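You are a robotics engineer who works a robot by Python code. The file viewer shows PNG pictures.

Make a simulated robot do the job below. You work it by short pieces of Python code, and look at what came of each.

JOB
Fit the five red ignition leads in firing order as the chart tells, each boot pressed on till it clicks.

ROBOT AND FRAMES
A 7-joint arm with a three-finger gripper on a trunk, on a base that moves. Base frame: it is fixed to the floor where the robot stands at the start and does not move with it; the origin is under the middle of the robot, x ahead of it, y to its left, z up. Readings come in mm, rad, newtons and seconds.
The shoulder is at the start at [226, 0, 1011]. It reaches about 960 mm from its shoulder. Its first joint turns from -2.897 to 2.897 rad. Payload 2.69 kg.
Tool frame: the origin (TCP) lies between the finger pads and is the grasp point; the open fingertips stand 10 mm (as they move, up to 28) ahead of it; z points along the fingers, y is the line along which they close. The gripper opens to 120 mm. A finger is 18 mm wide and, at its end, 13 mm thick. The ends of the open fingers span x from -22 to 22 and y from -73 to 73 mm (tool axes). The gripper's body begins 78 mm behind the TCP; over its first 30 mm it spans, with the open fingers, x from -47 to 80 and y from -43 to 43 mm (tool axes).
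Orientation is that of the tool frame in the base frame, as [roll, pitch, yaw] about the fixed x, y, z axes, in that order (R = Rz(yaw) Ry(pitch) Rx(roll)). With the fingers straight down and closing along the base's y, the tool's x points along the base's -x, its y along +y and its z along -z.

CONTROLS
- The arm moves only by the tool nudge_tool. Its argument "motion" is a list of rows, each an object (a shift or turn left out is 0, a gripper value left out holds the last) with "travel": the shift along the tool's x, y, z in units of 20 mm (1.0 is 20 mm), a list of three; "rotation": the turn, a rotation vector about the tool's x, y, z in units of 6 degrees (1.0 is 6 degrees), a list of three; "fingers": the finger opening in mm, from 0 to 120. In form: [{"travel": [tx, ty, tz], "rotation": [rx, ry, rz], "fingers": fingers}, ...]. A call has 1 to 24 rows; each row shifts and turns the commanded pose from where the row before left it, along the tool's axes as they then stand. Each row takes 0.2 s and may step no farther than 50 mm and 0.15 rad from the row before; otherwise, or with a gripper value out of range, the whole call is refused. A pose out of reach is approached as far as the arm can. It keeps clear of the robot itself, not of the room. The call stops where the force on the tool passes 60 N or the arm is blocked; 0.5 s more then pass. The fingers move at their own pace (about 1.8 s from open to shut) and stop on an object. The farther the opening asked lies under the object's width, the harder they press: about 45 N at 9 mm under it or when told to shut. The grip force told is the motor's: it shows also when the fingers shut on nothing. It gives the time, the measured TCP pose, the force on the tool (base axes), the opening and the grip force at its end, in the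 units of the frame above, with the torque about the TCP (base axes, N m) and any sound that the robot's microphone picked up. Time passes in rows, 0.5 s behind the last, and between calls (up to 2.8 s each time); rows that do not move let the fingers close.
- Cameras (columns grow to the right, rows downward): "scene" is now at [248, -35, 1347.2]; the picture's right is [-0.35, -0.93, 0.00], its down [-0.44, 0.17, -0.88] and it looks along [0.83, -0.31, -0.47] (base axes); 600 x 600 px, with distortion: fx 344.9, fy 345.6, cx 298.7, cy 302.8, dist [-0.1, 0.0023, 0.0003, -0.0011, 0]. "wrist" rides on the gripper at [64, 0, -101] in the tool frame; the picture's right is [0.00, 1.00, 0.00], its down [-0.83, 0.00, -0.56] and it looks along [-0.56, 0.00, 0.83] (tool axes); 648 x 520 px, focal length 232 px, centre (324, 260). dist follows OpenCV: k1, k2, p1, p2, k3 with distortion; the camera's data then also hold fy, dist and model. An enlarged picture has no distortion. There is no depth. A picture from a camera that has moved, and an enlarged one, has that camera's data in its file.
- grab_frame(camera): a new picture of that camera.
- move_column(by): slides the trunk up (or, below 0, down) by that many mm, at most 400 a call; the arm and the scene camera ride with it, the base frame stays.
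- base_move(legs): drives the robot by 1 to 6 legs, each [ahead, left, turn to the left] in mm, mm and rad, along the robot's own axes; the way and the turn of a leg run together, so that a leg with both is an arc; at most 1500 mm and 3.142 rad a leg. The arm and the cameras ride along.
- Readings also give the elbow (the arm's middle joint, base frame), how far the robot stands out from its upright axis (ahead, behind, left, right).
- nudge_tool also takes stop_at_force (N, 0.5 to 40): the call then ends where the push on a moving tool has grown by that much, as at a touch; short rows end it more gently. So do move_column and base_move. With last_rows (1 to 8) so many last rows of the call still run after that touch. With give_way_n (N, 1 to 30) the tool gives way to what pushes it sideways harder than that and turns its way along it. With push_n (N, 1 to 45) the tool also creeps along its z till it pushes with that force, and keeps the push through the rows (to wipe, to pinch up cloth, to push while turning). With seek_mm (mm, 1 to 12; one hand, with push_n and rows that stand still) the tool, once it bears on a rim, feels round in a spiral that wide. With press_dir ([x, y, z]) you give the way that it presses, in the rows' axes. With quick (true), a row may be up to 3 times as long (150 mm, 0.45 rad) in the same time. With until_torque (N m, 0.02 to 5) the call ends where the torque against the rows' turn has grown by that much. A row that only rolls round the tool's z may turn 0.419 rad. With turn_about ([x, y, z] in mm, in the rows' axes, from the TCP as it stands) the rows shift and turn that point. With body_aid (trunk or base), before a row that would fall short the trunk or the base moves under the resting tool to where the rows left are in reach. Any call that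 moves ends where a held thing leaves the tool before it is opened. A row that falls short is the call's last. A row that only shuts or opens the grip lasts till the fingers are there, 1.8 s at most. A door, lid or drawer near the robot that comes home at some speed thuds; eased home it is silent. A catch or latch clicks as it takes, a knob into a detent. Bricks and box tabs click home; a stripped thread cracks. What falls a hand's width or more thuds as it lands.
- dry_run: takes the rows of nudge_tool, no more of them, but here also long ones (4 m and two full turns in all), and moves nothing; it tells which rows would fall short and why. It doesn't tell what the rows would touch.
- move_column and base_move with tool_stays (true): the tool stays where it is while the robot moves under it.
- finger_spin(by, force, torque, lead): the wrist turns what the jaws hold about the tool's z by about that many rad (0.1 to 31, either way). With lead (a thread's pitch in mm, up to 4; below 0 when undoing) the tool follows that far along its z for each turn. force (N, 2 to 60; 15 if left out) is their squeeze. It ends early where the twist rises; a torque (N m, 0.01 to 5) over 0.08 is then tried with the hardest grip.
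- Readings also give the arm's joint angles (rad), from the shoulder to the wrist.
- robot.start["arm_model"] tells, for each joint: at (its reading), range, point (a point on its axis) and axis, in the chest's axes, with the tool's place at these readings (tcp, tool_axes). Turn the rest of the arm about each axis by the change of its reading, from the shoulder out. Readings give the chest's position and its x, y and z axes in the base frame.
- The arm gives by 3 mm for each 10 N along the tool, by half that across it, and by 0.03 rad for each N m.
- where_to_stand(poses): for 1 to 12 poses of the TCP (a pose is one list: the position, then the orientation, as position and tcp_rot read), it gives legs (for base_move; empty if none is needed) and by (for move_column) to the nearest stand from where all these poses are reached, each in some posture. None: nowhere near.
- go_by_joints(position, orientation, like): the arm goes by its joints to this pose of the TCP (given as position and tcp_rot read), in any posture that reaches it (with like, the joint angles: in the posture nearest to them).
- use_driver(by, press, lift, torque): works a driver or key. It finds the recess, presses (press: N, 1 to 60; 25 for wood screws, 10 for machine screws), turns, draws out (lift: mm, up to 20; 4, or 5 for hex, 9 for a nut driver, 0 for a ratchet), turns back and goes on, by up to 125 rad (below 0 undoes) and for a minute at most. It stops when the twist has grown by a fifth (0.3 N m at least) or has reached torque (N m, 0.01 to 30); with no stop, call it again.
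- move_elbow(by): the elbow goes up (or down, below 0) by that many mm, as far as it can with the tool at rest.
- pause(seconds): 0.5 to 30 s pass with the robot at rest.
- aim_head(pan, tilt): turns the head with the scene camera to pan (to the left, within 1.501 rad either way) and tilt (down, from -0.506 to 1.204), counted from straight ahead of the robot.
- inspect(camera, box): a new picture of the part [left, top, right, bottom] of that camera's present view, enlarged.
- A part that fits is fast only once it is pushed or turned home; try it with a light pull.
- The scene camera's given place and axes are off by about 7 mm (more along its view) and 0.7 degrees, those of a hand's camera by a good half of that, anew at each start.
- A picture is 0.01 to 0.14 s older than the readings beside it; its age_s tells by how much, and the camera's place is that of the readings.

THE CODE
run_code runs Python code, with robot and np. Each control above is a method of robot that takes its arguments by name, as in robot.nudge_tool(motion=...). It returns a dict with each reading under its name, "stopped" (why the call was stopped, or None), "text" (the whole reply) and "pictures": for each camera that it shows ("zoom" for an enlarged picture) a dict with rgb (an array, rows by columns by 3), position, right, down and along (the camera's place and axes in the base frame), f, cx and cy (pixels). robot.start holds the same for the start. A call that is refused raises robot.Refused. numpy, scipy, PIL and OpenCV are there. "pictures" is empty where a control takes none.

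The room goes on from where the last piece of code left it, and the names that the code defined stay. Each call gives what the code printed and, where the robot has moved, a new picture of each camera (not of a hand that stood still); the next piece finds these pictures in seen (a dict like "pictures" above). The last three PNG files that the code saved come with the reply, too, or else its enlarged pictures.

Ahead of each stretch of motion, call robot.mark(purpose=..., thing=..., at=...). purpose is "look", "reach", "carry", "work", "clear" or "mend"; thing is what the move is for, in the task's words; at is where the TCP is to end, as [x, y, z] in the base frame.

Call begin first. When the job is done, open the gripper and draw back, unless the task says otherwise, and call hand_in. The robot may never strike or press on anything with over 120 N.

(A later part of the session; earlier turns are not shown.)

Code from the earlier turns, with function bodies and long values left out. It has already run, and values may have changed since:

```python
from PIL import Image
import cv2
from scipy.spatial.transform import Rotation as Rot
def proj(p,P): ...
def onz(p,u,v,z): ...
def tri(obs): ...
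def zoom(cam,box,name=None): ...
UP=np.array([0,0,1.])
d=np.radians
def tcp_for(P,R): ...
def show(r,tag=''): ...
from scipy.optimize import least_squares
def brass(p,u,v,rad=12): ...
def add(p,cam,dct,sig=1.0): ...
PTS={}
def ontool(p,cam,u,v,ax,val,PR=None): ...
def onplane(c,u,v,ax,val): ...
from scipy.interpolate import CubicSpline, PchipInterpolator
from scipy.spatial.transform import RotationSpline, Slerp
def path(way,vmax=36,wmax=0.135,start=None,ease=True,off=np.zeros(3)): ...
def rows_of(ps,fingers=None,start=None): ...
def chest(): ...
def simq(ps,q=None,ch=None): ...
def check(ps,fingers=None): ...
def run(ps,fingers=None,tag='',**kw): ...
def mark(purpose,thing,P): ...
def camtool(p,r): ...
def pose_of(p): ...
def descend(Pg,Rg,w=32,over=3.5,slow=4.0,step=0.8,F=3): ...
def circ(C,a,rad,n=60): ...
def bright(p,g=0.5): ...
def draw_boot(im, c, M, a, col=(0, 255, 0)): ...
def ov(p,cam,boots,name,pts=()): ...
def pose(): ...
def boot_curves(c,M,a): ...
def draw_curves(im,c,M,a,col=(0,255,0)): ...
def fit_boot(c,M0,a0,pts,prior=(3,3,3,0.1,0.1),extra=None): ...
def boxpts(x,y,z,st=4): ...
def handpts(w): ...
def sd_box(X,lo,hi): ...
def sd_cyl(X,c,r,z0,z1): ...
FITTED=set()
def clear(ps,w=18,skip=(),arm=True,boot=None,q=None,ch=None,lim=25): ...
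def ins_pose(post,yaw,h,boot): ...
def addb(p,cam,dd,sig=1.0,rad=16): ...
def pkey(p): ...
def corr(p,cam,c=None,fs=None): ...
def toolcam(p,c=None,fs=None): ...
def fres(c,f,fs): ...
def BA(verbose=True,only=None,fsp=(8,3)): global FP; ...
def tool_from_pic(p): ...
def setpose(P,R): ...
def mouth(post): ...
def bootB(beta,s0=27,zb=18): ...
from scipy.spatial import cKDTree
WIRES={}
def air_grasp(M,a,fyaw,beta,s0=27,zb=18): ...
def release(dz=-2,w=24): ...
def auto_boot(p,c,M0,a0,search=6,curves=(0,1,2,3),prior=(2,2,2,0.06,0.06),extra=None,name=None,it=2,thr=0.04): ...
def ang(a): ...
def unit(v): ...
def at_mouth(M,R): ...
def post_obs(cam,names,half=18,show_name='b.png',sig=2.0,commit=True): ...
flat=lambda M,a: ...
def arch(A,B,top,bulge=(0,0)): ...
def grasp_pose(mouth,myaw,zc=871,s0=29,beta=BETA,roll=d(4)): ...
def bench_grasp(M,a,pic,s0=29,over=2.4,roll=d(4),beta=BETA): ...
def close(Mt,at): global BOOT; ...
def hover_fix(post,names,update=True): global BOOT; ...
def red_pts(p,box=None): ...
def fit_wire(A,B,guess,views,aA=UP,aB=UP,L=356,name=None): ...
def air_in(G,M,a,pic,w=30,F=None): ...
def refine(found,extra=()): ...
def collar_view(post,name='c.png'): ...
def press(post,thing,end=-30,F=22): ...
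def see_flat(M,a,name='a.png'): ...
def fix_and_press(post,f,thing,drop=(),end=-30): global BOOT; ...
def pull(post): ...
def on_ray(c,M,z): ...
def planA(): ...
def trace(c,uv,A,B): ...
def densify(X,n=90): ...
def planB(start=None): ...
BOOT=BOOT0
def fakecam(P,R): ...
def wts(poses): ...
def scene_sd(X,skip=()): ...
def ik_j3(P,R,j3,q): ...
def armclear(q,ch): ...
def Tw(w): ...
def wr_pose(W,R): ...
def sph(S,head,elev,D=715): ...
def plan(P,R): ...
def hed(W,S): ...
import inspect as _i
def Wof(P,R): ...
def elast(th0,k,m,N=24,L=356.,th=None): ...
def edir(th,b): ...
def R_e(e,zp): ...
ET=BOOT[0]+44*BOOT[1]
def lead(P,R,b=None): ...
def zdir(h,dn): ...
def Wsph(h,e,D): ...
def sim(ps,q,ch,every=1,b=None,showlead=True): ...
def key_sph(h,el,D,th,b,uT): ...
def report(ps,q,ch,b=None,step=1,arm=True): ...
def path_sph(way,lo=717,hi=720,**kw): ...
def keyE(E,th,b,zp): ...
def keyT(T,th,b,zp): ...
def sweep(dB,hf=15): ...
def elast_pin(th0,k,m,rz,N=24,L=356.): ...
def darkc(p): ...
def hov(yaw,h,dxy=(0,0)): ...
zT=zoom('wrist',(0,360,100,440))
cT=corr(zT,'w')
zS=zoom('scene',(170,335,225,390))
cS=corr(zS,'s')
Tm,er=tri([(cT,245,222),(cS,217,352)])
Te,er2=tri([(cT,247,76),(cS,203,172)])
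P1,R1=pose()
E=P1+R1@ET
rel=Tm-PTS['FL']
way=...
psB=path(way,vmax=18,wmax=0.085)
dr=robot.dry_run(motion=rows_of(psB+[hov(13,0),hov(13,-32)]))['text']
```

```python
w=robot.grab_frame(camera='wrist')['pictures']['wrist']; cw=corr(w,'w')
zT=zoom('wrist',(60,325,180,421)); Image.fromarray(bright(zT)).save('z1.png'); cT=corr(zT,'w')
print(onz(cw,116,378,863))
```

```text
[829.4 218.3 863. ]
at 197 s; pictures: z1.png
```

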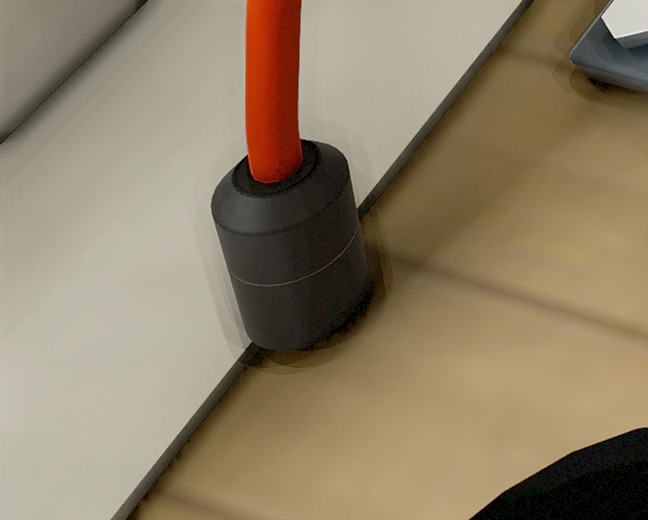

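```python
pts=[(0,214,218),(0,230,275),(0,246,332),(1,350,172),(1,360,225),(1,370,275),(2,262,348),(2,295,350),(2,335,333),(3,240,280),(3,270,286),(3,310,276),(3,345,250),(4,228,230),(4,260,235),(4,300,224),(4,335,200)]
res=fit_boot(cT,np.array([826.,211,864]),UP*1.0,pts,prior=(20,20,1.0,0.4,0.4)); Tm,aT=res[0],res[1]; print(Tm,np.round(aT,2).tolist(),res[2])
print('foot edge',onz(cT,130,519,862),onz(cT,532,0,862),onz(cT,112,519,865),onz(cT,522,0,865))
for hd_ in (15,25,35,45,55):
    for be_ in (30,40):
        G=air_grasp(Tm,aT,d(hd_),d(be_),32,18)
        pre=(G[0]-45*G[1][:,2],G[1])
        print(hd_,be_,G[0],end=' '); clear([pre,G],32,skip=('FL',),lim=30)
# chart model probe
for X_ in ([826,200,900],[826,230,900],[826,260,900],[826,230,980],[790,230,900],[790,200,940],[760,230,950]): print(X_,scene_sd(np.array([X_],float))['chart'])
```

```text
[827.3 213.9 863.9] [0.29, -0.27, 0.92] [ 0.6  0.3 -0.1 -0.3 -0.1  0.7  0.4 -0.2 -1.6  0.6  1.   1.2  0.3 -0.3 -0.1 -0.8 -0.5]
foot edge [791.7 216.8 862. ] [892.2 219.5 862. ] [791.1 217.1 865. ] [890.6 219.1 865. ]
15 30 [824.5 197.9 904.7] clear: [(0.1, 'fing', 'bench', 1), (0.3, 'fing', 'chart', 1), (20.4, 'fing', 'plate', 1), (24.2, 'fing', 'bolt', 1)]
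  ik ok True min margin [1.25, 0.05, 0.83, 0.36, 0.66, 1.05, 1.9] end [-1.52, 2.05, 1.74, 2.1, 2.2, 0.93, -1.1] elbow [ 352.  228. 1172.]
15 40 [826.9 197.8 906.7] clear: [(1.8, 'fing', 'bench', 1), (1.9, 'fing', 'chart', 1), (18.2, 'fing', 'plate', 1), (21.0, 'fing', 'bolt', 1), (25.9, 'body', 'chart', 1)]
  ik ok True min margin [1.35, 0.0, 0.83, 0.5, 0.95, 0.97, 2.07] end [-1.44, 2.1, 1.74, 1.99, 1.92, 1.01, -0.93] elbow [ 377.  214. 1187.]
25 30 [825.4 195.6 903.8] clear: [(-0.9, 'fing', 'bench', 1), (7.2, 'fing', 'chart', 1), (17.6, 'fing', 'plate', 1), (21.9, 'fing', 'bolt', 1)]
  ik ok True min margin [1.37, 0.09, 0.82, 0.35, 0.56, 0.81, 1.71] end [-1.44, 2.01, 1.75, 2.12, 2.3, 1.15, -1.27] elbow [ 379.  228. 1159.]
25 40 [827.7 195.8 905.9] clear: [(0.5, 'fing', 'bench', 1), (8.1, 'fing', 'chart', 1), (16.1, 'fing', 'plate', 1), (19.0, 'fing', 'bolt', 1)]
  ik ok True min margin [1.44, 0.04, 0.83, 0.49, 0.83, 0.78, 1.86] end [-1.37, 2.06, 1.73, 2.0, 2.03, 1.19, -1.13] elbow [ 398.  215. 1174.]
35 30 [826.5 193.6 902.8] clear: [(-1.6, 'fing', 'bench', 1), (14.6, 'fing', 'chart', 1), (15.3, 'fing', 'plate', 1), (20.8, 'fing', 'bolt', 1)]
  ik ok True min margin [1.49, 0.13, 0.79, 0.36, 0.51, 0.59, 1.56] end [-1.34, 1.99, 1.78, 2.1, 2.35, 1.35, -1.41] elbow [ 410.  223. 1149.]
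35 40 [828.7 194.  905. ] clear: [(-0.4, 'fing', 'bench', 1), (14.3, 'fing', 'plate', 1), (14.4, 'fing', 'chart', 1), (19.1, 'fing', 'bolt', 1)]
  ik ok True min margin [1.55, 0.09, 0.82, 0.5, 0.76, 0.59, 1.68] end [-1.29, 2.02, 1.75, 1.99, 2.1, 1.36, -1.29] elbow [ 424.  212. 1162.]
45 30 [828.  191.8 901.8] clear: [(-2.0, 'fing', 'bench', 1), (13.5, 'fing', 'plate', 1), (18.8, 'fing', 'chart', 1), (21.1, 'fing', 'bolt', 1)]
  ik ok True min margin [1.63, 0.16, 0.75, 0.42, 0.49, 0.39, 1.44] end [-1.24, 1.96, 1.81, 2.06, 2.38, 1.53, -1.53] elbow [ 443.  214. 1139.]
45 40 [830.  192.4 904.2] clear: [(-1.1, 'fing', 'bench', 1), (12.9, 'fing', 'plate', 1), (19.9, 'fing', 'chart', 1), (20.4, 'fing', 'bolt', 1)]
  ik ok True min margin [1.66, 0.13, 0.79, 0.55, 0.72, 0.42, 1.54] end [-1.21, 1.99, 1.77, 1.95, 2.14, 1.52, -1.43] elbow [ 451.  205. 1150.]
55 30 [829.8 190.3 900.8] clear: [(-2.1, 'fing', 'bench', 1), (12.4, 'fing', 'plate', 1), (17.0, 'fing', 'chart', 1), (22.5, 'fing', 'bolt', 1), (28.1, 'body', 'bench', 1)]
  ik ok True min margin [1.73, 0.22, 0.72, 0.5, 0.48, 0.21, 1.35] end [-1.14, 1.92, 1.84, 1.99, 2.39, 1.7, -1.62] elbow [ 475.  203. 1124.]
55 40 [831.6 191.1 903.3] clear: [(-1.5, 'fing', 'bench', 1), (12.1, 'fing', 'plate', 1), (19.3, 'fing', 'chart', 1), (22.5, 'fing', 'bolt', 1)]
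  ik ok True min margin [1.74, 0.18, 0.77, 0.62, 0.69, 0.26, 1.42] end [-1.12, 1.95, 1.8, 1.89, 2.17, 1.67, -1.55] elbow [ 479.  196. 1136.]
[826, 200, 900] [38.5]
[826, 230, 900] [34.]
[826, 260, 900] [34.]
[826, 230, 980] [5.4]
[790, 230, 900] [16.5]
[790, 200, 940] [19.]
[760, 230, 950] [30.2]
at 197 s; pictures: none, as the robot has not moved
```

```python
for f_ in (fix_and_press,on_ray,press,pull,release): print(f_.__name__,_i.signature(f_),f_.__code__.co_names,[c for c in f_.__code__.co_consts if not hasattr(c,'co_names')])
f,full=hover_fix('FL',['FL','p1'],update=False)
np.set_printoptions(precision=2,suppress=True)
print(mouth('FL'), onz(corr(f['FL'][0],'w'),*f['FL'][1],PTS['FL'][2])-PTS['FL'], onz(f['FL'][0],*f['FL'][1],PTS['FL'][2])-PTS['FL'])
```

```text
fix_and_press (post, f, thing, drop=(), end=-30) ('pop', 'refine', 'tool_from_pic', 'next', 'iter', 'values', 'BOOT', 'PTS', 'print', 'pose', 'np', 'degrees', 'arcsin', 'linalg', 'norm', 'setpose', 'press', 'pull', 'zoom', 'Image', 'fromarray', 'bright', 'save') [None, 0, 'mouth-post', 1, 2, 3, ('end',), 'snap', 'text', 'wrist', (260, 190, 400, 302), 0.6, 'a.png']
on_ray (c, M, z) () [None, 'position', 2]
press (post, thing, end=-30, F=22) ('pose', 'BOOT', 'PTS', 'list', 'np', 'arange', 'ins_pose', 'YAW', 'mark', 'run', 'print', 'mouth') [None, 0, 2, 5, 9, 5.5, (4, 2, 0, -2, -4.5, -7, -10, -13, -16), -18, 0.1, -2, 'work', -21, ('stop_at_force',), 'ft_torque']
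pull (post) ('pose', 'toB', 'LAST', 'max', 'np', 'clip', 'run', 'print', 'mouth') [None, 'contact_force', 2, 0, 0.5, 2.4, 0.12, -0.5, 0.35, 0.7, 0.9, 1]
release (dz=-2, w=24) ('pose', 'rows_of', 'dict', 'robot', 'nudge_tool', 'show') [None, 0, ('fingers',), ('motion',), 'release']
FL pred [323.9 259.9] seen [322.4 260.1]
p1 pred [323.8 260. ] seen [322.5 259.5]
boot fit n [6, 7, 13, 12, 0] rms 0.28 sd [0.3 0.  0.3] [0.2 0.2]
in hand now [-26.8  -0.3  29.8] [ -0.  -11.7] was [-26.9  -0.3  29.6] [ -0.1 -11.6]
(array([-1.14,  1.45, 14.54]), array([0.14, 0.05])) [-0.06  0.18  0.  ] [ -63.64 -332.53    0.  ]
at 197 s; pictures: b.png, a.png
```

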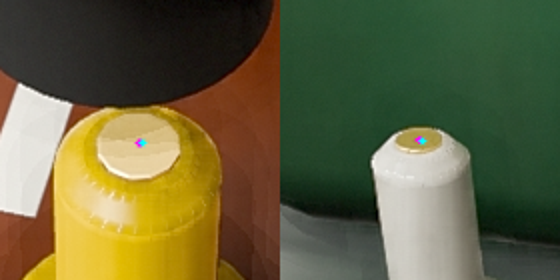

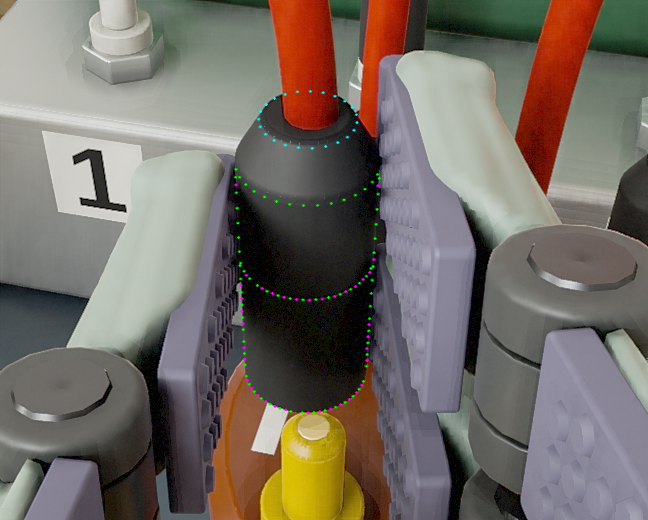

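```python
fix_and_press('FL',f,'fifth lead boot on the yellow terminal')
```

```text
pe [ 0.15 -0.01  0.09 -0.12  0.22  0.03] res [ 0.  -0.1  0.2  0.2]
[ 881.83    6.33 1035.11] [ 882.09    6.59 1034.46] mouth-post [-1.39  1.2  15.19] [0.13 0.03]
 t 201.0 stop: None | P [883.19   4.81 997.48] F [ 1.18  1.65 18.  ] w 18.0 g 38.8 q [-1.276, 1.812, 1.588, 2.288, 2.84, 1.21, -1.684] elbow [ 438.37  232.74 1092.1 ]
    joints allow a turn about the tool's z of: [0.698, -1.571] / heard: snap
   err [ 0.05 -0.32  7.62] [ 0.34 -1.39  0.23]
(array([  0.81,  -0.04, -21.78]), array([-1.39, -0.34])) [-0.01, -0.39, 0.05]
 t 202.3 stop: None | P [883.52   4.85 998.24] F [ 0.02  2.69 -2.1 ] w 18.0 g 38.2 q [-1.279, 1.822, 1.569, 2.285, 2.789, 1.201, -1.667] elbow [ 435.18  233.21 1097.1 ]
    mean force: [0.66, 2.05, -2.08] / joints allow a turn about the tool's z of: [0.524, -1.745]
   err [  0.19  -0.16 -10.64] [-0.43  1.52 -0.11]
(array([  0.3 ,  -0.29, -21.68]), array([0.13, 0.08]))
at 202 s; pictures: scene, wrist, a.png
```

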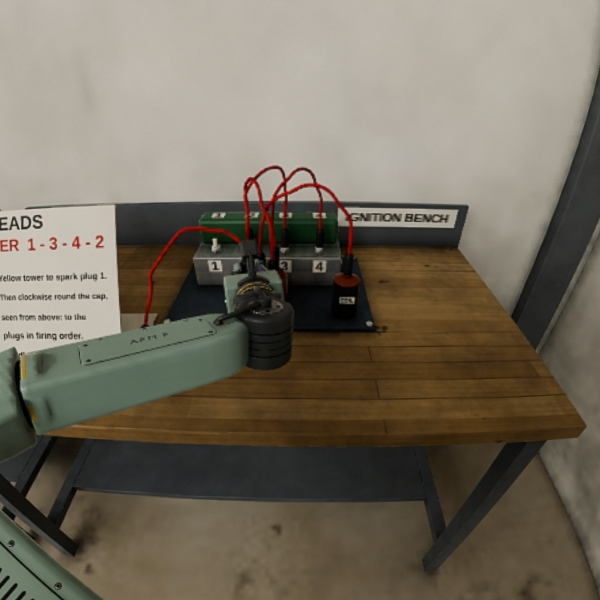

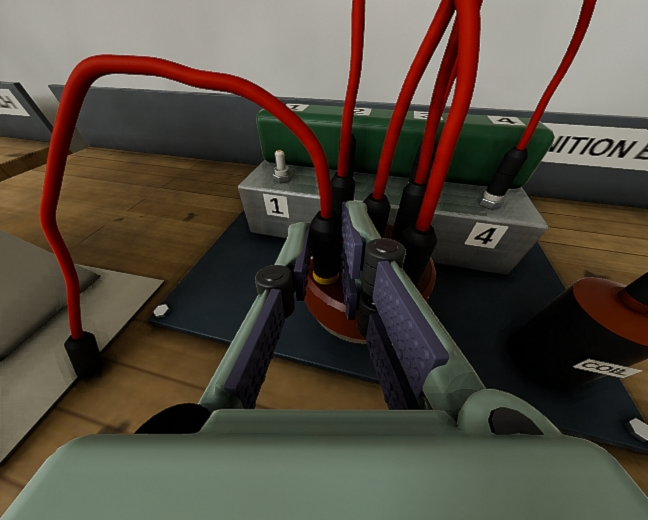

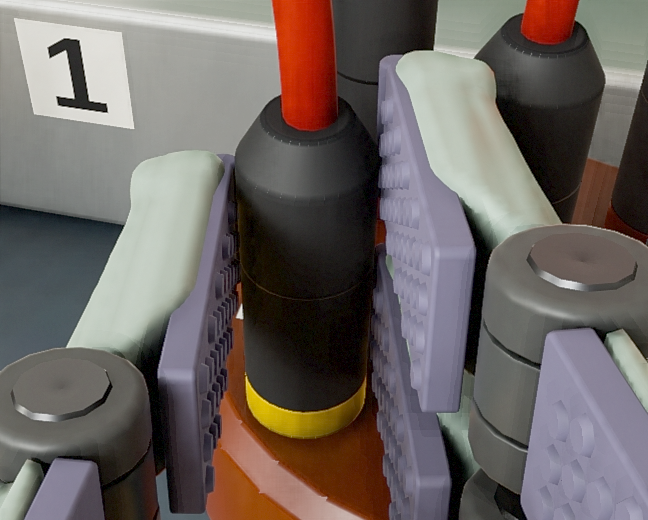

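```python
P1,R1=pose()
r=run([(P1+np.array([0,0,1.3]),R1),(P1+np.array([0,0,2.5]),R1),(P1+np.array([0,0,2.5]),R1),(P1+np.array([0,0,2.5]),R1)])
print(mouth('FL'))
zT=zoom('wrist',(25,310,145,406)); Image.fromarray(bright(zT)).save('z1.png'); cT=corr(zT,'w')
```

```text
t 203.2 stop: None | P [883.97   5.04 998.18] F [ 0.63  2.5  -8.1 ] w 18.0 g 38.3 q [-1.281, 1.826, 1.564, 2.285, 2.777, 1.199, -1.662] elbow [ 438.73  230.74 1098.1 ]
    mean force: [2.2, 1.75, -7.99] / joints allow a turn about the tool's z of: [0.524, -1.745]
   err [ 0.45  0.19 -2.56] [-0.01  0.38 -0.02]
(array([  0.54,  -0.11, -21.89]), array([0.51, 0.1 ]))
at 203 s; pictures: scene, wrist, z1.png
```

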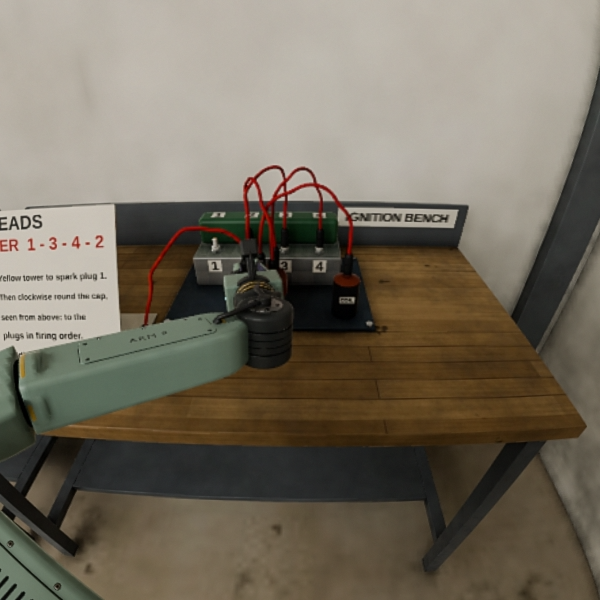

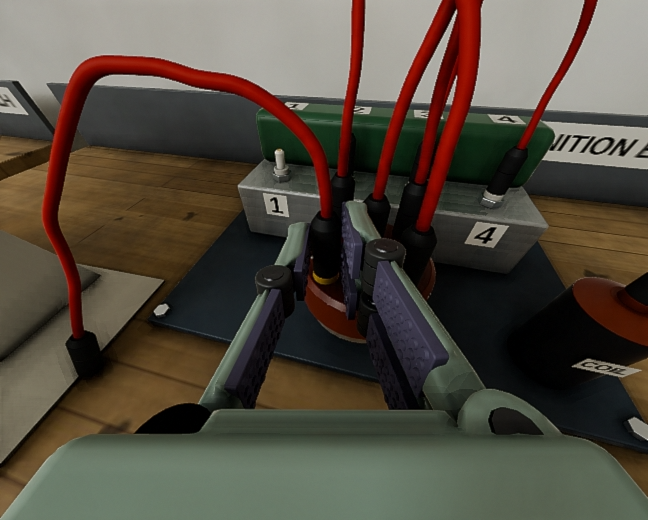

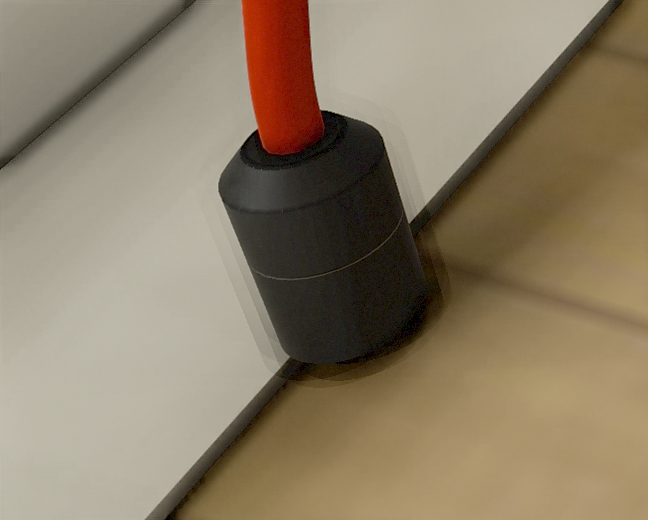

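```python
np.set_printoptions(precision=1,suppress=True,linewidth=160)
FITTED.add('FL')
pts=[(0,223,205),(0,250,268),(0,281,342),(1,388,158),(1,405,215),(1,424,280),(2,300,360),(2,340,362),(2,385,345),(3,262,274),(3,295,279),(3,345,268),(3,388,240),(4,238,209),(4,275,212),(4,325,199),(4,365,175)]
res=fit_boot(cT,np.array([827.,213,864]),unit(np.array([.25,-.2,1])),pts,prior=(20,20,1.0,0.4,0.4)); Tm,aT=res[0],res[1]; print(Tm,np.round(aT,2).tolist(),res[2])
cw=corr(seen['wrist'],'w'); cs=corr(seen['scene'],'s')
A_=PTS['FL']+np.array([0,0,23.]); B_=Tm+44*aT
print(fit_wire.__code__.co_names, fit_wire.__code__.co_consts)
print(arch(A_,B_,1085).shape, type(WIRES['w4']))
```

```text
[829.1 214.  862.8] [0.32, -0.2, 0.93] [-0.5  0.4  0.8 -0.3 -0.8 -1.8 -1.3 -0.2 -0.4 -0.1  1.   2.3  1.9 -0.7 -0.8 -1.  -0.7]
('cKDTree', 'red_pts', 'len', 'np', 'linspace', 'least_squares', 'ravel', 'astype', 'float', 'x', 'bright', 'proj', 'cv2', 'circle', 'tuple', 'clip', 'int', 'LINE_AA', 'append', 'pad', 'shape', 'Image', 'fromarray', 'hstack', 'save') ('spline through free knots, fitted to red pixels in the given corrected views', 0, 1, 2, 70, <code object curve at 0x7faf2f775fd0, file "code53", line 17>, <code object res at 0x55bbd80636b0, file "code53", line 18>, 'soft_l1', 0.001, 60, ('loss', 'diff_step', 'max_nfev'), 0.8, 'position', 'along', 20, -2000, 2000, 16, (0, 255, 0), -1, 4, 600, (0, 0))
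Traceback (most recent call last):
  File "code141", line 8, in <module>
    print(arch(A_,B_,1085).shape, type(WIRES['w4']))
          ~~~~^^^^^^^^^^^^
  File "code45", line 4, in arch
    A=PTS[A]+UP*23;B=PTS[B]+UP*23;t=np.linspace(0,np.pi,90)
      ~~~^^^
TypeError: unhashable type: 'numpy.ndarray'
at 203 s; pictures: none, as the robot has not moved
```

```python
g_=np.array([(900,35,1062),(880,90,1078),(850,160,1072),(838,195,1020),(838,205,960)],float)
o=fit_wire(A_,B_,g_,[cw,cs],aA=UP,aB=aT,L=356,name='z1.png')
Wf=o[0] if isinstance(o,tuple) else o
print(np.array(Wf).shape); print(np.array(Wf)[::5])
```

```text
(70, 3)
[[ 906.1   10.7 1010.6]
 [ 904.    15.2 1036.9]
 [ 902.8   29.1 1058.9]
 [ 908.9   52.5 1069.3]
 [ 915.2   79.7 1070.2]
 [ 907.2  102.1 1069.3]
 [ 884.5  117.2 1068.4]
 [ 865.   130.  1061.7]
 [ 861.2  144.7 1045.2]
 [ 866.   160.3 1021.3]
 [ 869.2  174.9  993.8]
 [ 867.6  187.   966.3]
 [ 860.8  195.7  942.3]
 [ 850.8  201.5  921.4]]
at 203 s; pictures: z1.png
```

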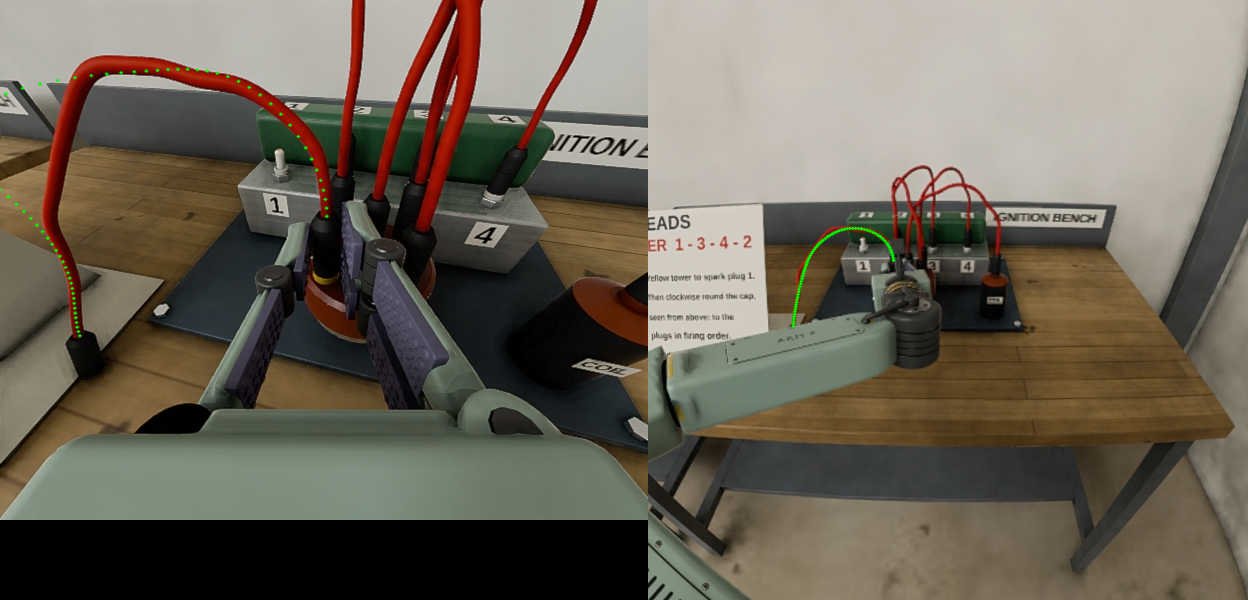

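```python
uw=np.array([(327,212),(323,175),(312,142),(290,115),(255,94),(210,80),(165,70),(125,64),(97,66),(80,83),(66,120),(56,165),(50,215),(58,245),(71,277),(76,305),(76,335)],float)
us=np.array([(247,252),(243,240),(228,232),(210,229),(190,229),(178,232),(165,250),(152,272),(151,295),(147,320),(143,340)],float)
def dens(u_,n=400):
    s_=np.r_[0,np.cumsum(np.linalg.norm(np.diff(u_,axis=0),axis=1))]; return CubicSpline(s_,u_)(np.linspace(0,s_[-1],n))
ts=cKDTree(dens(us)); 
cp=np.array(cw['position']); 
def rayd(c,u,v):
    X=onz(c,u,v,c['position'][2]-100 if v>110 else c['position'][2]-1); return X
dirs=[unit(np.array(cw['along'])+ (u-cw['cx'])/cw['f']*np.array(cw['right'])+(v-cw['cy'])/cw['f']*np.array(cw['down'])) for u,v in uw]
print(proj(cw,cp+200*dirs[5]),uw[5])
def crv(x): return cp+np.array(dirs)*x[:,None]
x0=np.linspace(np.linalg.norm(A_-cp),np.linalg.norm(B_-cp),len(uw))
def rs(x):
    X=crv(x); dd_=ts.query(np.array([proj(cs,p_) for p_ in X]))[0]; Ls=np.linalg.norm(np.diff(X,axis=0),axis=1)
    T_=np.diff(X,axis=0)/Ls[:,None]
    return np.r_[dd_[2:-1]/1.5,(X[0]-A_)/1,(X[-1]-B_)/1,(Ls.sum()-356)/4,np.diff(T_,axis=0).ravel()*5]
o=least_squares(rs,x0,loss='soft_l1'); Wf=crv(o.x); print(Wf, np.linalg.norm(np.diff(Wf,axis=0),axis=1).sum(), o.fun[:14])
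s_=np.r_[0,np.cumsum(np.linalg.norm(np.diff(Wf,axis=0),axis=1))]; W5=CubicSpline(s_,Wf)(np.linspace(0,s_[-1],90))
```

```text
[210.  80.] [210.  80.]
[[ 906.9   10.6 1012.4]
 [ 920.8   16.  1026.3]
 [ 931.5   24.7 1038.9]
 [ 935.8   37.5 1050. ]
 [ 931.1   53.1 1059.4]
 [ 923.8   71.1 1065.4]
 [ 917.3   88.1 1069.3]
 [ 912.4  103.3 1071.5]
 [ 909.2  115.3 1070.9]
 [ 906.2  126.8 1064.9]
 [ 900.7  142.6 1050.4]
 [ 892.1  159.6 1029.8]
 [ 880.3  178.4 1002. ]
 [ 873.3  183.8  982.3]
 [ 865.4  187.7  957.8]
 [ 855.6  194.1  934.3]
 [ 842.6  207.1  904.7]] 350.59814013695234 [2.  0.2 0.5 0.5 0.5 0.7 0.5 0.4 0.  0.4 0.3 0.1 0.2 0.5]
at 203 s; pictures: none, as the robot has not moved
```

```python
WIRES['w5']=(W5[:78],6)
def tail_grasp(M,a,hd_,be_,s0,zb,lat):
    h=np.array([np.cos(d(hd_)),np.sin(d(hd_)),0]); rgt=np.array([h[1],-h[0],0])
    a2=unit(a-(a@rgt)*rgt); a2=unit(a2*np.cos(d(lat))+rgt*np.sin(d(lat)))
    return air_grasp(M+s0*a-s0*a2,a2,d(hd_),d(be_),s0,zb)
for hd_ in (38,46,54):
    for be_,lat in ((36,12),(42,12),(42,16)):
        G=tail_grasp(Tm,aT,hd_,be_,32,19.5,lat); pre=(G[0]-48*G[1][:,2],G[1])
        print(hd_,be_,lat,G[0],G[1][:,2].round(2).tolist(),end=' '); clear([pre,(G[0]-24*G[1][:,2],G[1]),G],31,lim=30)
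```

```text
38 36 12 [830.1 196.9 905.7] [0.48, 0.56, -0.68] clear: [(3.7, 'fing', 'bench', 2), (9.6, 'fing', 'chart', 2), (15.7, 'fing', 'plate', 2), (17.3, 'fing', 'w5', 2), (21.4, 'fing', 'bolt', 2), (29.0, 'cam', 'w5', 2)]
  ik ok True min margin [1.46, 0.16, 0.91, 0.48, 0.75, 0.62, 1.61] end [-1.37, 1.94, 1.66, 2.0, 2.11, 1.33, -1.37] elbow [ 404.  232. 1136.]
38 42 12 [831.4 197.6 907.1] [0.41, 0.52, -0.75] clear: [(4.9, 'fing', 'bench', 2), (8.6, 'fing', 'chart', 2), (13.0, 'fing', 'w5', 2), (15.2, 'fing', 'plate', 2), (16.4, 'cam', 'w5', 2), (20.7, 'fing', 'bolt', 2), (22.3, 'cam', 'chart', 2)]
  ik ok True min margin [1.49, 0.14, 0.92, 0.58, 0.9, 0.62, 1.7] end [-1.34, 1.97, 1.65, 1.92, 1.96, 1.33, -1.29] elbow [ 413.  226. 1144.]
38 42 16 [832.  196.7 906.8] [0.38, 0.56, -0.73] clear: [(3.2, 'fing', 'bench', 2), (11.5, 'fing', 'chart', 2), (13.1, 'cam', 'w5', 2), (14.0, 'fing', 'plate', 2), (14.7, 'fing', 'w5', 2), (19.8, 'fing', 'bolt', 2), (29.9, 'cam', 'chart', 2)]
  ik ok True min margin [1.54, 0.12, 0.89, 0.59, 0.89, 0.57, 1.71] end [-1.3, 1.98, 1.68, 1.91, 1.97, 1.38, -1.28] elbow [ 424.  220. 1149.]
46 36 12 [831.1 195.3 905. ] [0.43, 0.64, -0.64] clear: [(3.3, 'fing', 'bench', 2), (13.3, 'fing', 'plate', 2), (14.1, 'fing', 'chart', 2), (16.5, 'fing', 'w5', 2), (21.4, 'fing', 'bolt', 2), (28.4, 'cam', 'w5', 2)]
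  ik ok True min margin [1.55, 0.2, 0.9, 0.5, 0.69, 0.46, 1.48] end [-1.3, 1.91, 1.66, 1.98, 2.17, 1.47, -1.49] elbow [ 427.  229. 1123.]
46 42 12 [832.3 196.1 906.4] [0.36, 0.6, -0.71] clear: [(4.3, 'fing', 'bench', 2), (12.2, 'fing', 'w5', 2), (13.0, 'fing', 'chart', 2), (13.7, 'fing', 'plate', 2), (16.2, 'cam', 'w5', 2), (21.2, 'fing', 'bolt', 2), (27.2, 'cam', 'chart', 2)]
  ik ok True min margin [1.56, 0.18, 0.92, 0.59, 0.83, 0.48, 1.55] end [-1.29, 1.93, 1.65, 1.91, 2.04, 1.46, -1.43] elbow [ 431.  224. 1131.]
46 42 16 [832.9 195.4 906.2] [0.33, 0.63, -0.7] clear: [(2.6, 'fing', 'bench', 2), (12.1, 'cam', 'w5', 2), (12.9, 'fing', 'plate', 2), (13.9, 'fing', 'w5', 0), (15.3, 'fing', 'chart', 2), (20.7, 'fing', 'bolt', 2)]
  ik ok True min margin [1.61, 0.16, 0.89, 0.61, 0.83, 0.44, 1.57] end [-1.25, 1.95, 1.68, 1.89, 2.03, 1.5, -1.4] elbow [ 443.  217. 1136.]
54 36 12 [832.3 193.8 904.2] [0.36, 0.71, -0.6] clear: [(2.9, 'fing', 'bench', 2), (11.4, 'fing', 'plate', 2), (16.0, 'fing', 'w5', 2), (18.3, 'fing', 'chart', 2), (21.9, 'fing', 'bolt', 2), (27.5, 'cam', 'w5', 2)]
  ik ok True min margin [1.63, 0.25, 0.89, 0.54, 0.64, 0.31, 1.36] end [-1.23, 1.87, 1.68, 1.95, 2.22, 1.62, -1.6] elbow [ 451.  223. 1111.]
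54 42 12 [833.4 194.7 905.7] [0.31, 0.67, -0.68] clear: [(3.8, 'fing', 'bench', 2), (11.6, 'fing', 'w5', 2), (11.8, 'fing', 'plate', 2), (15.6, 'cam', 'w5', 2), (17.9, 'fing', 'chart', 2), (21.7, 'fing', 'bolt', 2)]
  ik ok True min margin [1.64, 0.22, 0.91, 0.62, 0.77, 0.33, 1.43] end [-1.22, 1.89, 1.65, 1.88, 2.1, 1.6, -1.54] elbow [ 453.  220. 1118.]
54 42 16 [834.1 194.2 905.5] [0.27, 0.7, -0.67] clear: [(2.1, 'fing', 'bench', 2), (11.0, 'cam', 'w5', 2), (11.4, 'fing', 'plate', 2), (13.4, 'fing', 'w5', 1), (19.6, 'fing', 'chart', 2), (21.7, 'fing', 'bolt', 2)]
  ik ok True min margin [1.68, 0.2, 0.88, 0.65, 0.78, 0.3, 1.46] end [-1.18, 1.91, 1.69, 1.86, 2.08, 1.63, -1.51] elbow [ 464.  212. 1124.]
at 203 s; pictures: none, as the robot has not moved
```

```python
G=tail_grasp(Tm,aT,52,36,32,19.5,12); pre=(G[0]-46*G[1][:,2],G[1])
P1,R1=pose()
mark('clear','fifth lead boot on the yellow terminal',P1-40*R1[:,2])
release(-3.5,24)
P1,R1=pose()
sl=Slerp([0,1],Rot.from_matrix([R1,G[1]])); Rm_=lambda f_:sl(f_).as_matrix()
way=[(P1-16*R1[:,2],R1),(P1-42*R1[:,2]+[0,4,0],Rm_(0.06)),(np.array([812,52,1000.]),Rm_(0.45)),(np.array([803,112,965.]),Rm_(0.85)),pre]
ps=path(way,vmax=26,wmax=0.11)
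clear(ps[:2],24,skip=('FL','w5'),lim=15); clear(ps[2:],31,lim=25)
dr=robot.dry_run(motion=rows_of(ps))['text']; print(len(ps),dr[:300])
if 'every row is in reach' in dr:
    mark('reach','fifth lead, free boot',pre[0])
    rows=rows_of(ps,24)
    for i_,rw in enumerate(rows): rw['fingers']=24 if i_<3 else 31
    r=robot.nudge_tool(motion=rows); show(r)
    P1,R1=pose(); print(P1-pre[0])
```

```text
release t 204.2 stop: None | P [882.9   3.8 998.4] F [-1.1  1.5  0. ] w 24.1 g 0.1 q [-1.278, 1.822, 1.578, 2.29, 2.803, 1.204, -1.677] elbow [ 436.1  231.1 1097.6]
    joints allow a turn about the tool's z of: [0.524, -1.745]
clear: [(12.6, 'fing', 'FR', 0), (13.6, 'fing', 'w4', 0), (13.7, 'fing', 'cap', 0)]
  ik ok True min margin [1.55, 0.3, 1.0, 0.17, 0.07, 0.71, 1.31] end [-1.32, 1.86, 1.52, 2.39, 2.71, 1.3, -1.69] elbow [ 422.  233. 1114.]
clear: [(16.6, 'fing', 'w5', 9), (22.9, 'fing', 'chart', 9)]
  ik ok True min margin [1.54, 0.21, 0.96, 0.16, 0.27, 0.33, 1.31] end [-1.24, 1.91, 1.6, 2.03, 2.15, 1.66, -1.6] elbow [ 444.  219. 1129.]
12 every row is in reach
 t 207.0 stop: None | P [815.9 163.3 930.6] F [0.1 0.  0.4] w 31.4 g 0.0 q [-1.246, 1.857, 1.569, 2.026, 2.189, 1.702, -1.562] elbow [ 444.8  225.3 1106.3]
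    joints allow a turn about the tool's z of: [1.571, -1.745]
[ 1.4  1.1 -1.9]
at 207 s; pictures: scene, wrist
```

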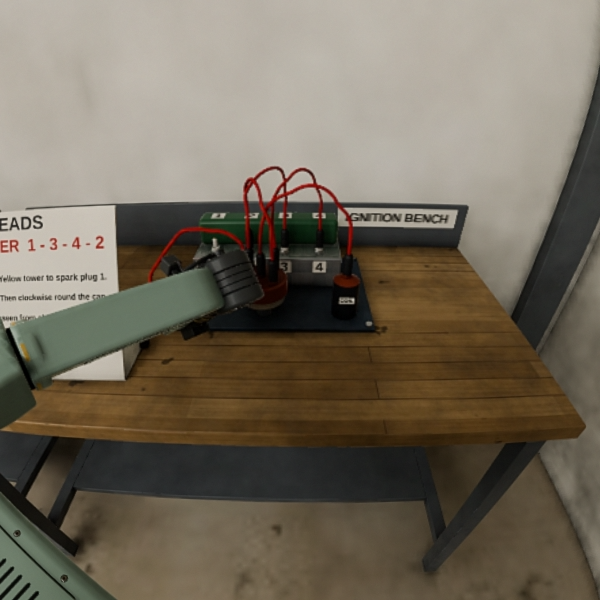

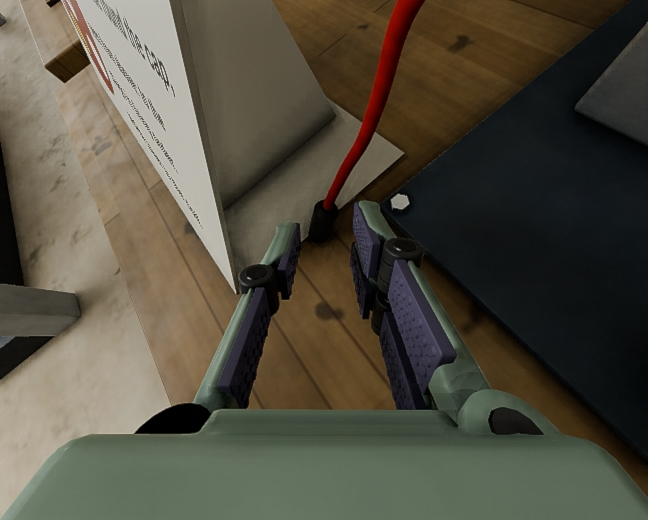

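```python
zP=zoom('wrist',(270,175,380,263)); cP=corr(zP,'w'); cw=corr(seen['wrist'],'w')
res=auto_boot(zP,cP,Tm,aT,search=14,prior=(3,3,1.5,0.08,0.08),name='b.png')
np.set_printoptions(precision=2,suppress=True); print(res,Tm,aT)
im=cv2.resize(bright(seen['wrist'],0.7),None,fx=2,fy=2)
for t_ in np.linspace(0,0.6,13):
    X=np.array([742,219,863])*(1-t_)+np.array([901,222,1122])*t_; uv=proj(cw,X); cv2.circle(im,(int(uv[0]*2),int(uv[1]*2)),3,(0,255,0),-1)
for X in ([872,196,871],[933,219,865]):
    uv=proj(cw,np.array(X,float)); cv2.circle(im,(int(uv[0]*2),int(uv[1]*2)),3,(0,255,255),-1)
Image.fromarray(im).save('w.png')
```

```text
boot fit n [12, 14, 4, 11, 0] rms 0.26 sd [0.1 0.2 0.5] [0.4 0.2]
(array([826.88, 213.31, 863.68]), array([ 0.31, -0.2 ,  0.93])) [829.12 214.02 862.82] [ 0.32 -0.2   0.93]
at 207 s; pictures: b.png, w.png
```

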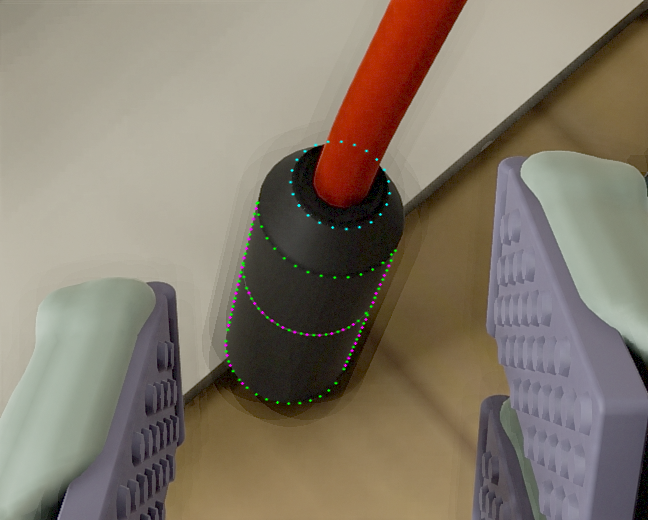

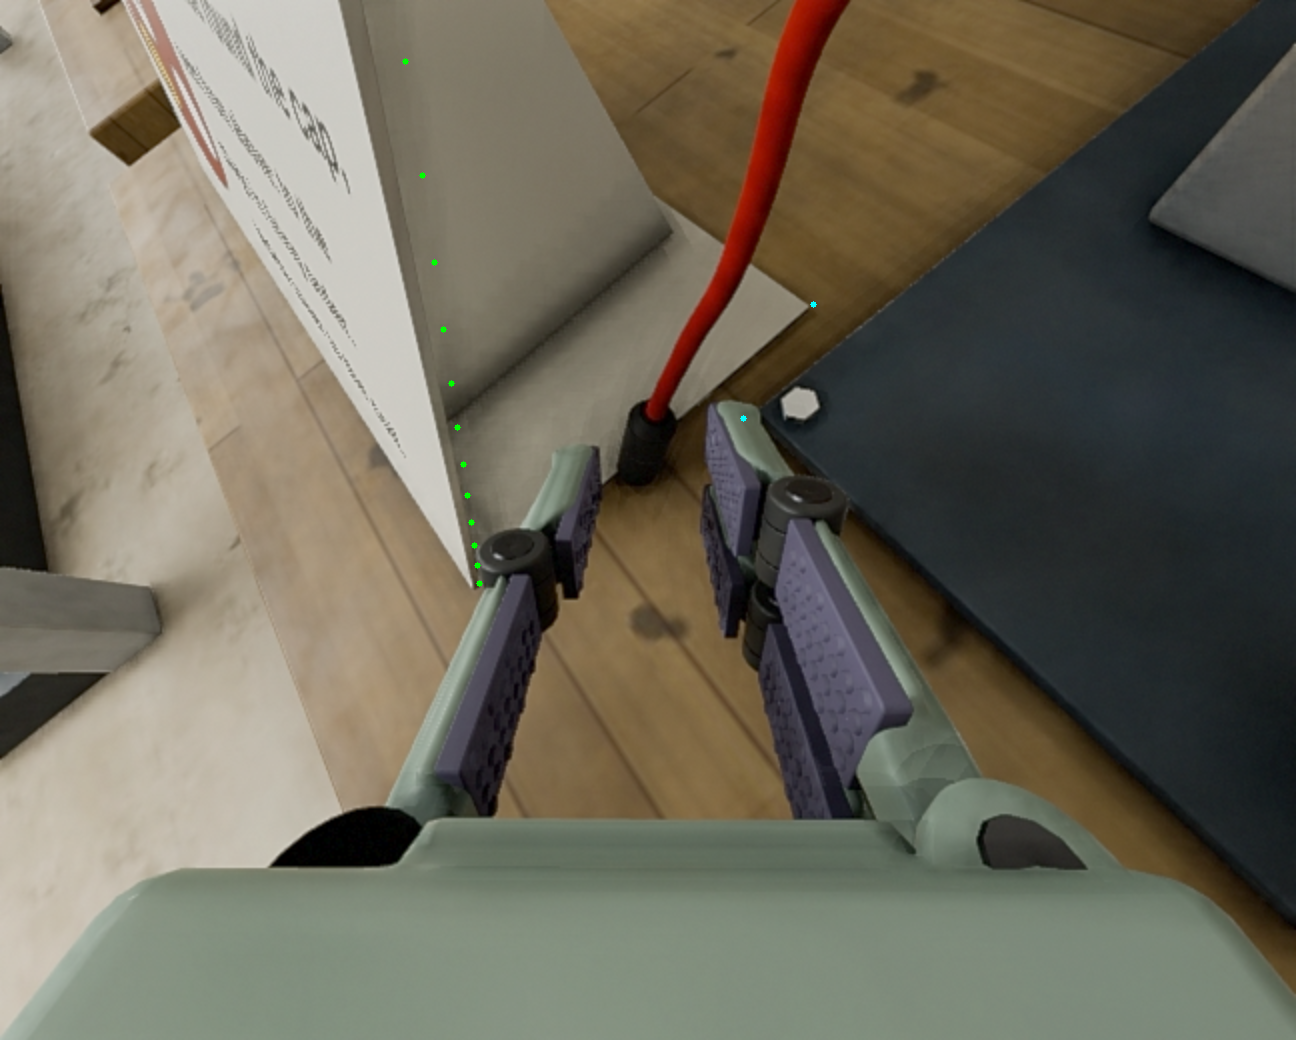

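```python
Tm,aT=res
G=tail_grasp(Tm,aT,52,36,32,19.5,12); G=(G[0]+np.array([0,0,0.5]),G[1])
ps=path([(G[0]-22*G[1][:,2],G[1]),(G[0]-6*G[1][:,2],G[1]),G],vmax=9)
clear(ps,31,lim=20)
mark('reach','fifth lead, free boot',G[0])
r=run(ps,None,stop_at_force=5)
P1,R1=pose(); Mt=R1.T@(Tm-P1); at=R1.T@aT; print('pred',Mt,at)
pz=zoom('wrist',(260,170,400,282))
Mt,at=auto_boot(pz,toolcam(pz),Mt,at,search=12,prior=(2,2,2,0.06,0.06),name='b.png')
np.set_printoptions(precision=2,suppress=True); s0=-Mt[0]/at[0]; print(Mt,at,s0,Mt+s0*at)
```

```text
clear: [(4.3, 'fing', 'bench', 5), (14.7, 'fing', 'plate', 5), (17.1, 'fing', 'w5', 0), (18.1, 'fing', 'chart', 5)]
  ik ok True min margin [1.6, 0.31, 0.93, 0.54, 0.6, 0.31, 1.44] end [-1.26, 1.82, 1.63, 1.97, 2.26, 1.63, -1.54] elbow [ 442.  229. 1095.]
 t 209.2 stop: None | P [829.36 194.4  906.13] F [ 0.54  0.54 -0.3 ] w 31.4 g 0.0 q [-1.258, 1.82, 1.632, 1.969, 2.264, 1.632, -1.545] elbow [ 442.07  227.97 1096.1 ]
    joints allow a turn about the tool's z of: [1.745, -1.92]
   err [-0.1   1.2   0.51] [0.01 0.05 0.29]
pred [-26.6   -4.36  37.93] [ 0.8   0.17 -0.58]
boot fit n [10, 14, 1, 11, 0] rms 0.27 sd [0.4 0.1 0.4] [0.2 0.6]
[-26.82  -3.43  37.7 ] [ 0.81  0.18 -0.55] 33.00596777848357 [ 0.    2.65 19.45]
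at 209 s; pictures: scene, wrist, b.png
```

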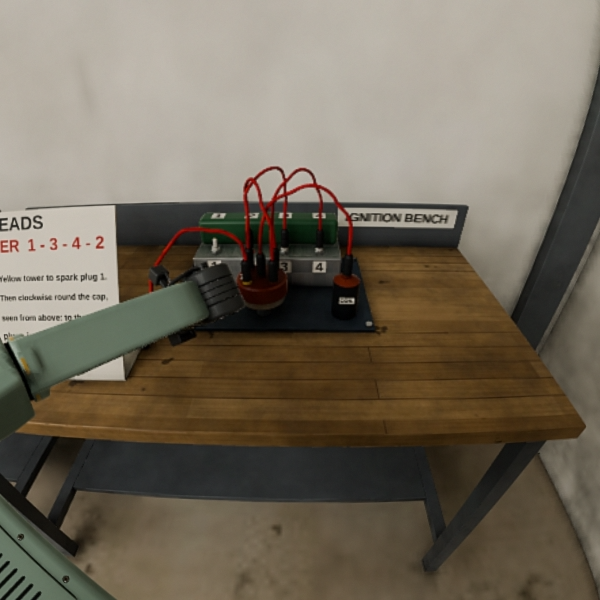

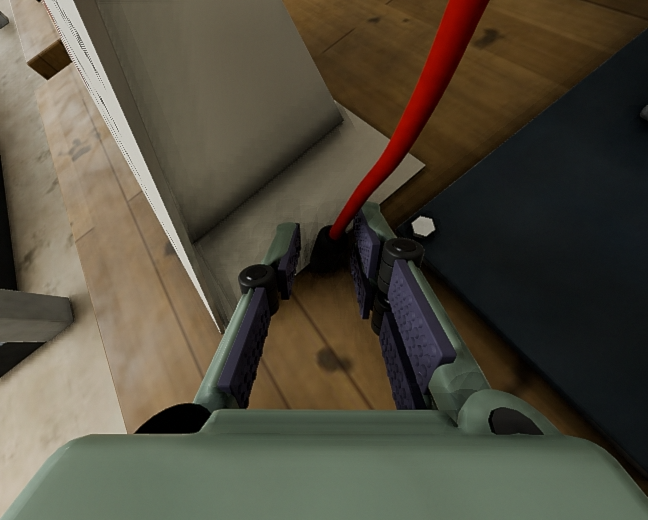

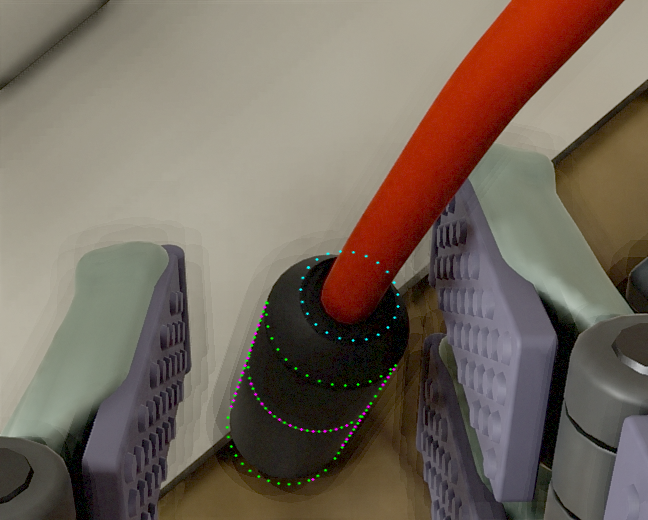

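```python
P1,R1=pose()
dt=np.array([-1.2,1.0,2.7])
ps=[(P1+R1@dt*0.6,R1),(P1+R1@dt,R1)]
r=run(ps,None,stop_at_force=4)
P2,R2=pose(); Mw_=P1+R1@Mt; aw_=R1@at; Mt2=R2.T@(Mw_-P2); at2=R2.T@aw_
s0=-Mt2[0]/at2[0]; print(Mt2,s0,Mt2+s0*at2)
close(Mt2,at2)
s0=-BOOT[0][0]/BOOT[1][0]; print(BOOT,s0,BOOT[0]+s0*BOOT[1])
```

```text
t 209.9 stop: None | P [829.96 194.77 903.82] F [0.19 0.07 0.7 ] w 31.4 g 0.0 q [-1.257, 1.817, 1.637, 1.965, 2.269, 1.628, -1.545] elbow [ 442.87  227.31 1095.1 ]
    joints allow a turn about the tool's z of: [4.712, -1.92]
   err [-0.59 -0.46  0.45] [ 0.02 -0.03 -0.01]
[-25.52  -4.17  35.8 ] 31.383193753458762 [ 0.    1.62 18.47]
 t 210.9 stop: None | P [829.75 194.35 903.45] F [ 0.02 -0.32  2.4 ] w 18.0 g 37.0 q [-1.257, 1.817, 1.639, 1.97, 2.276, 1.628, -1.552] elbow [ 442.87  227.31 1095.1 ]
    mean force: [-0.13, -0.03, 0.74] / joints allow a turn about the tool's z of: [4.712, -1.92]
boot fit n [7, 7, 10, 5, 0] rms 0.41 sd [0.3 0.1 0.4] [0.2 0.3]
BOOT [-25.61  -0.97  35.16] [  1.67 -36.79]
(array([-25.61,  -0.97,  35.16]), array([ 0.8 ,  0.03, -0.6 ])) 31.997647336626553 [ 0.   -0.04 16.  ]
at 211 s; pictures: scene, wrist, b.png
```

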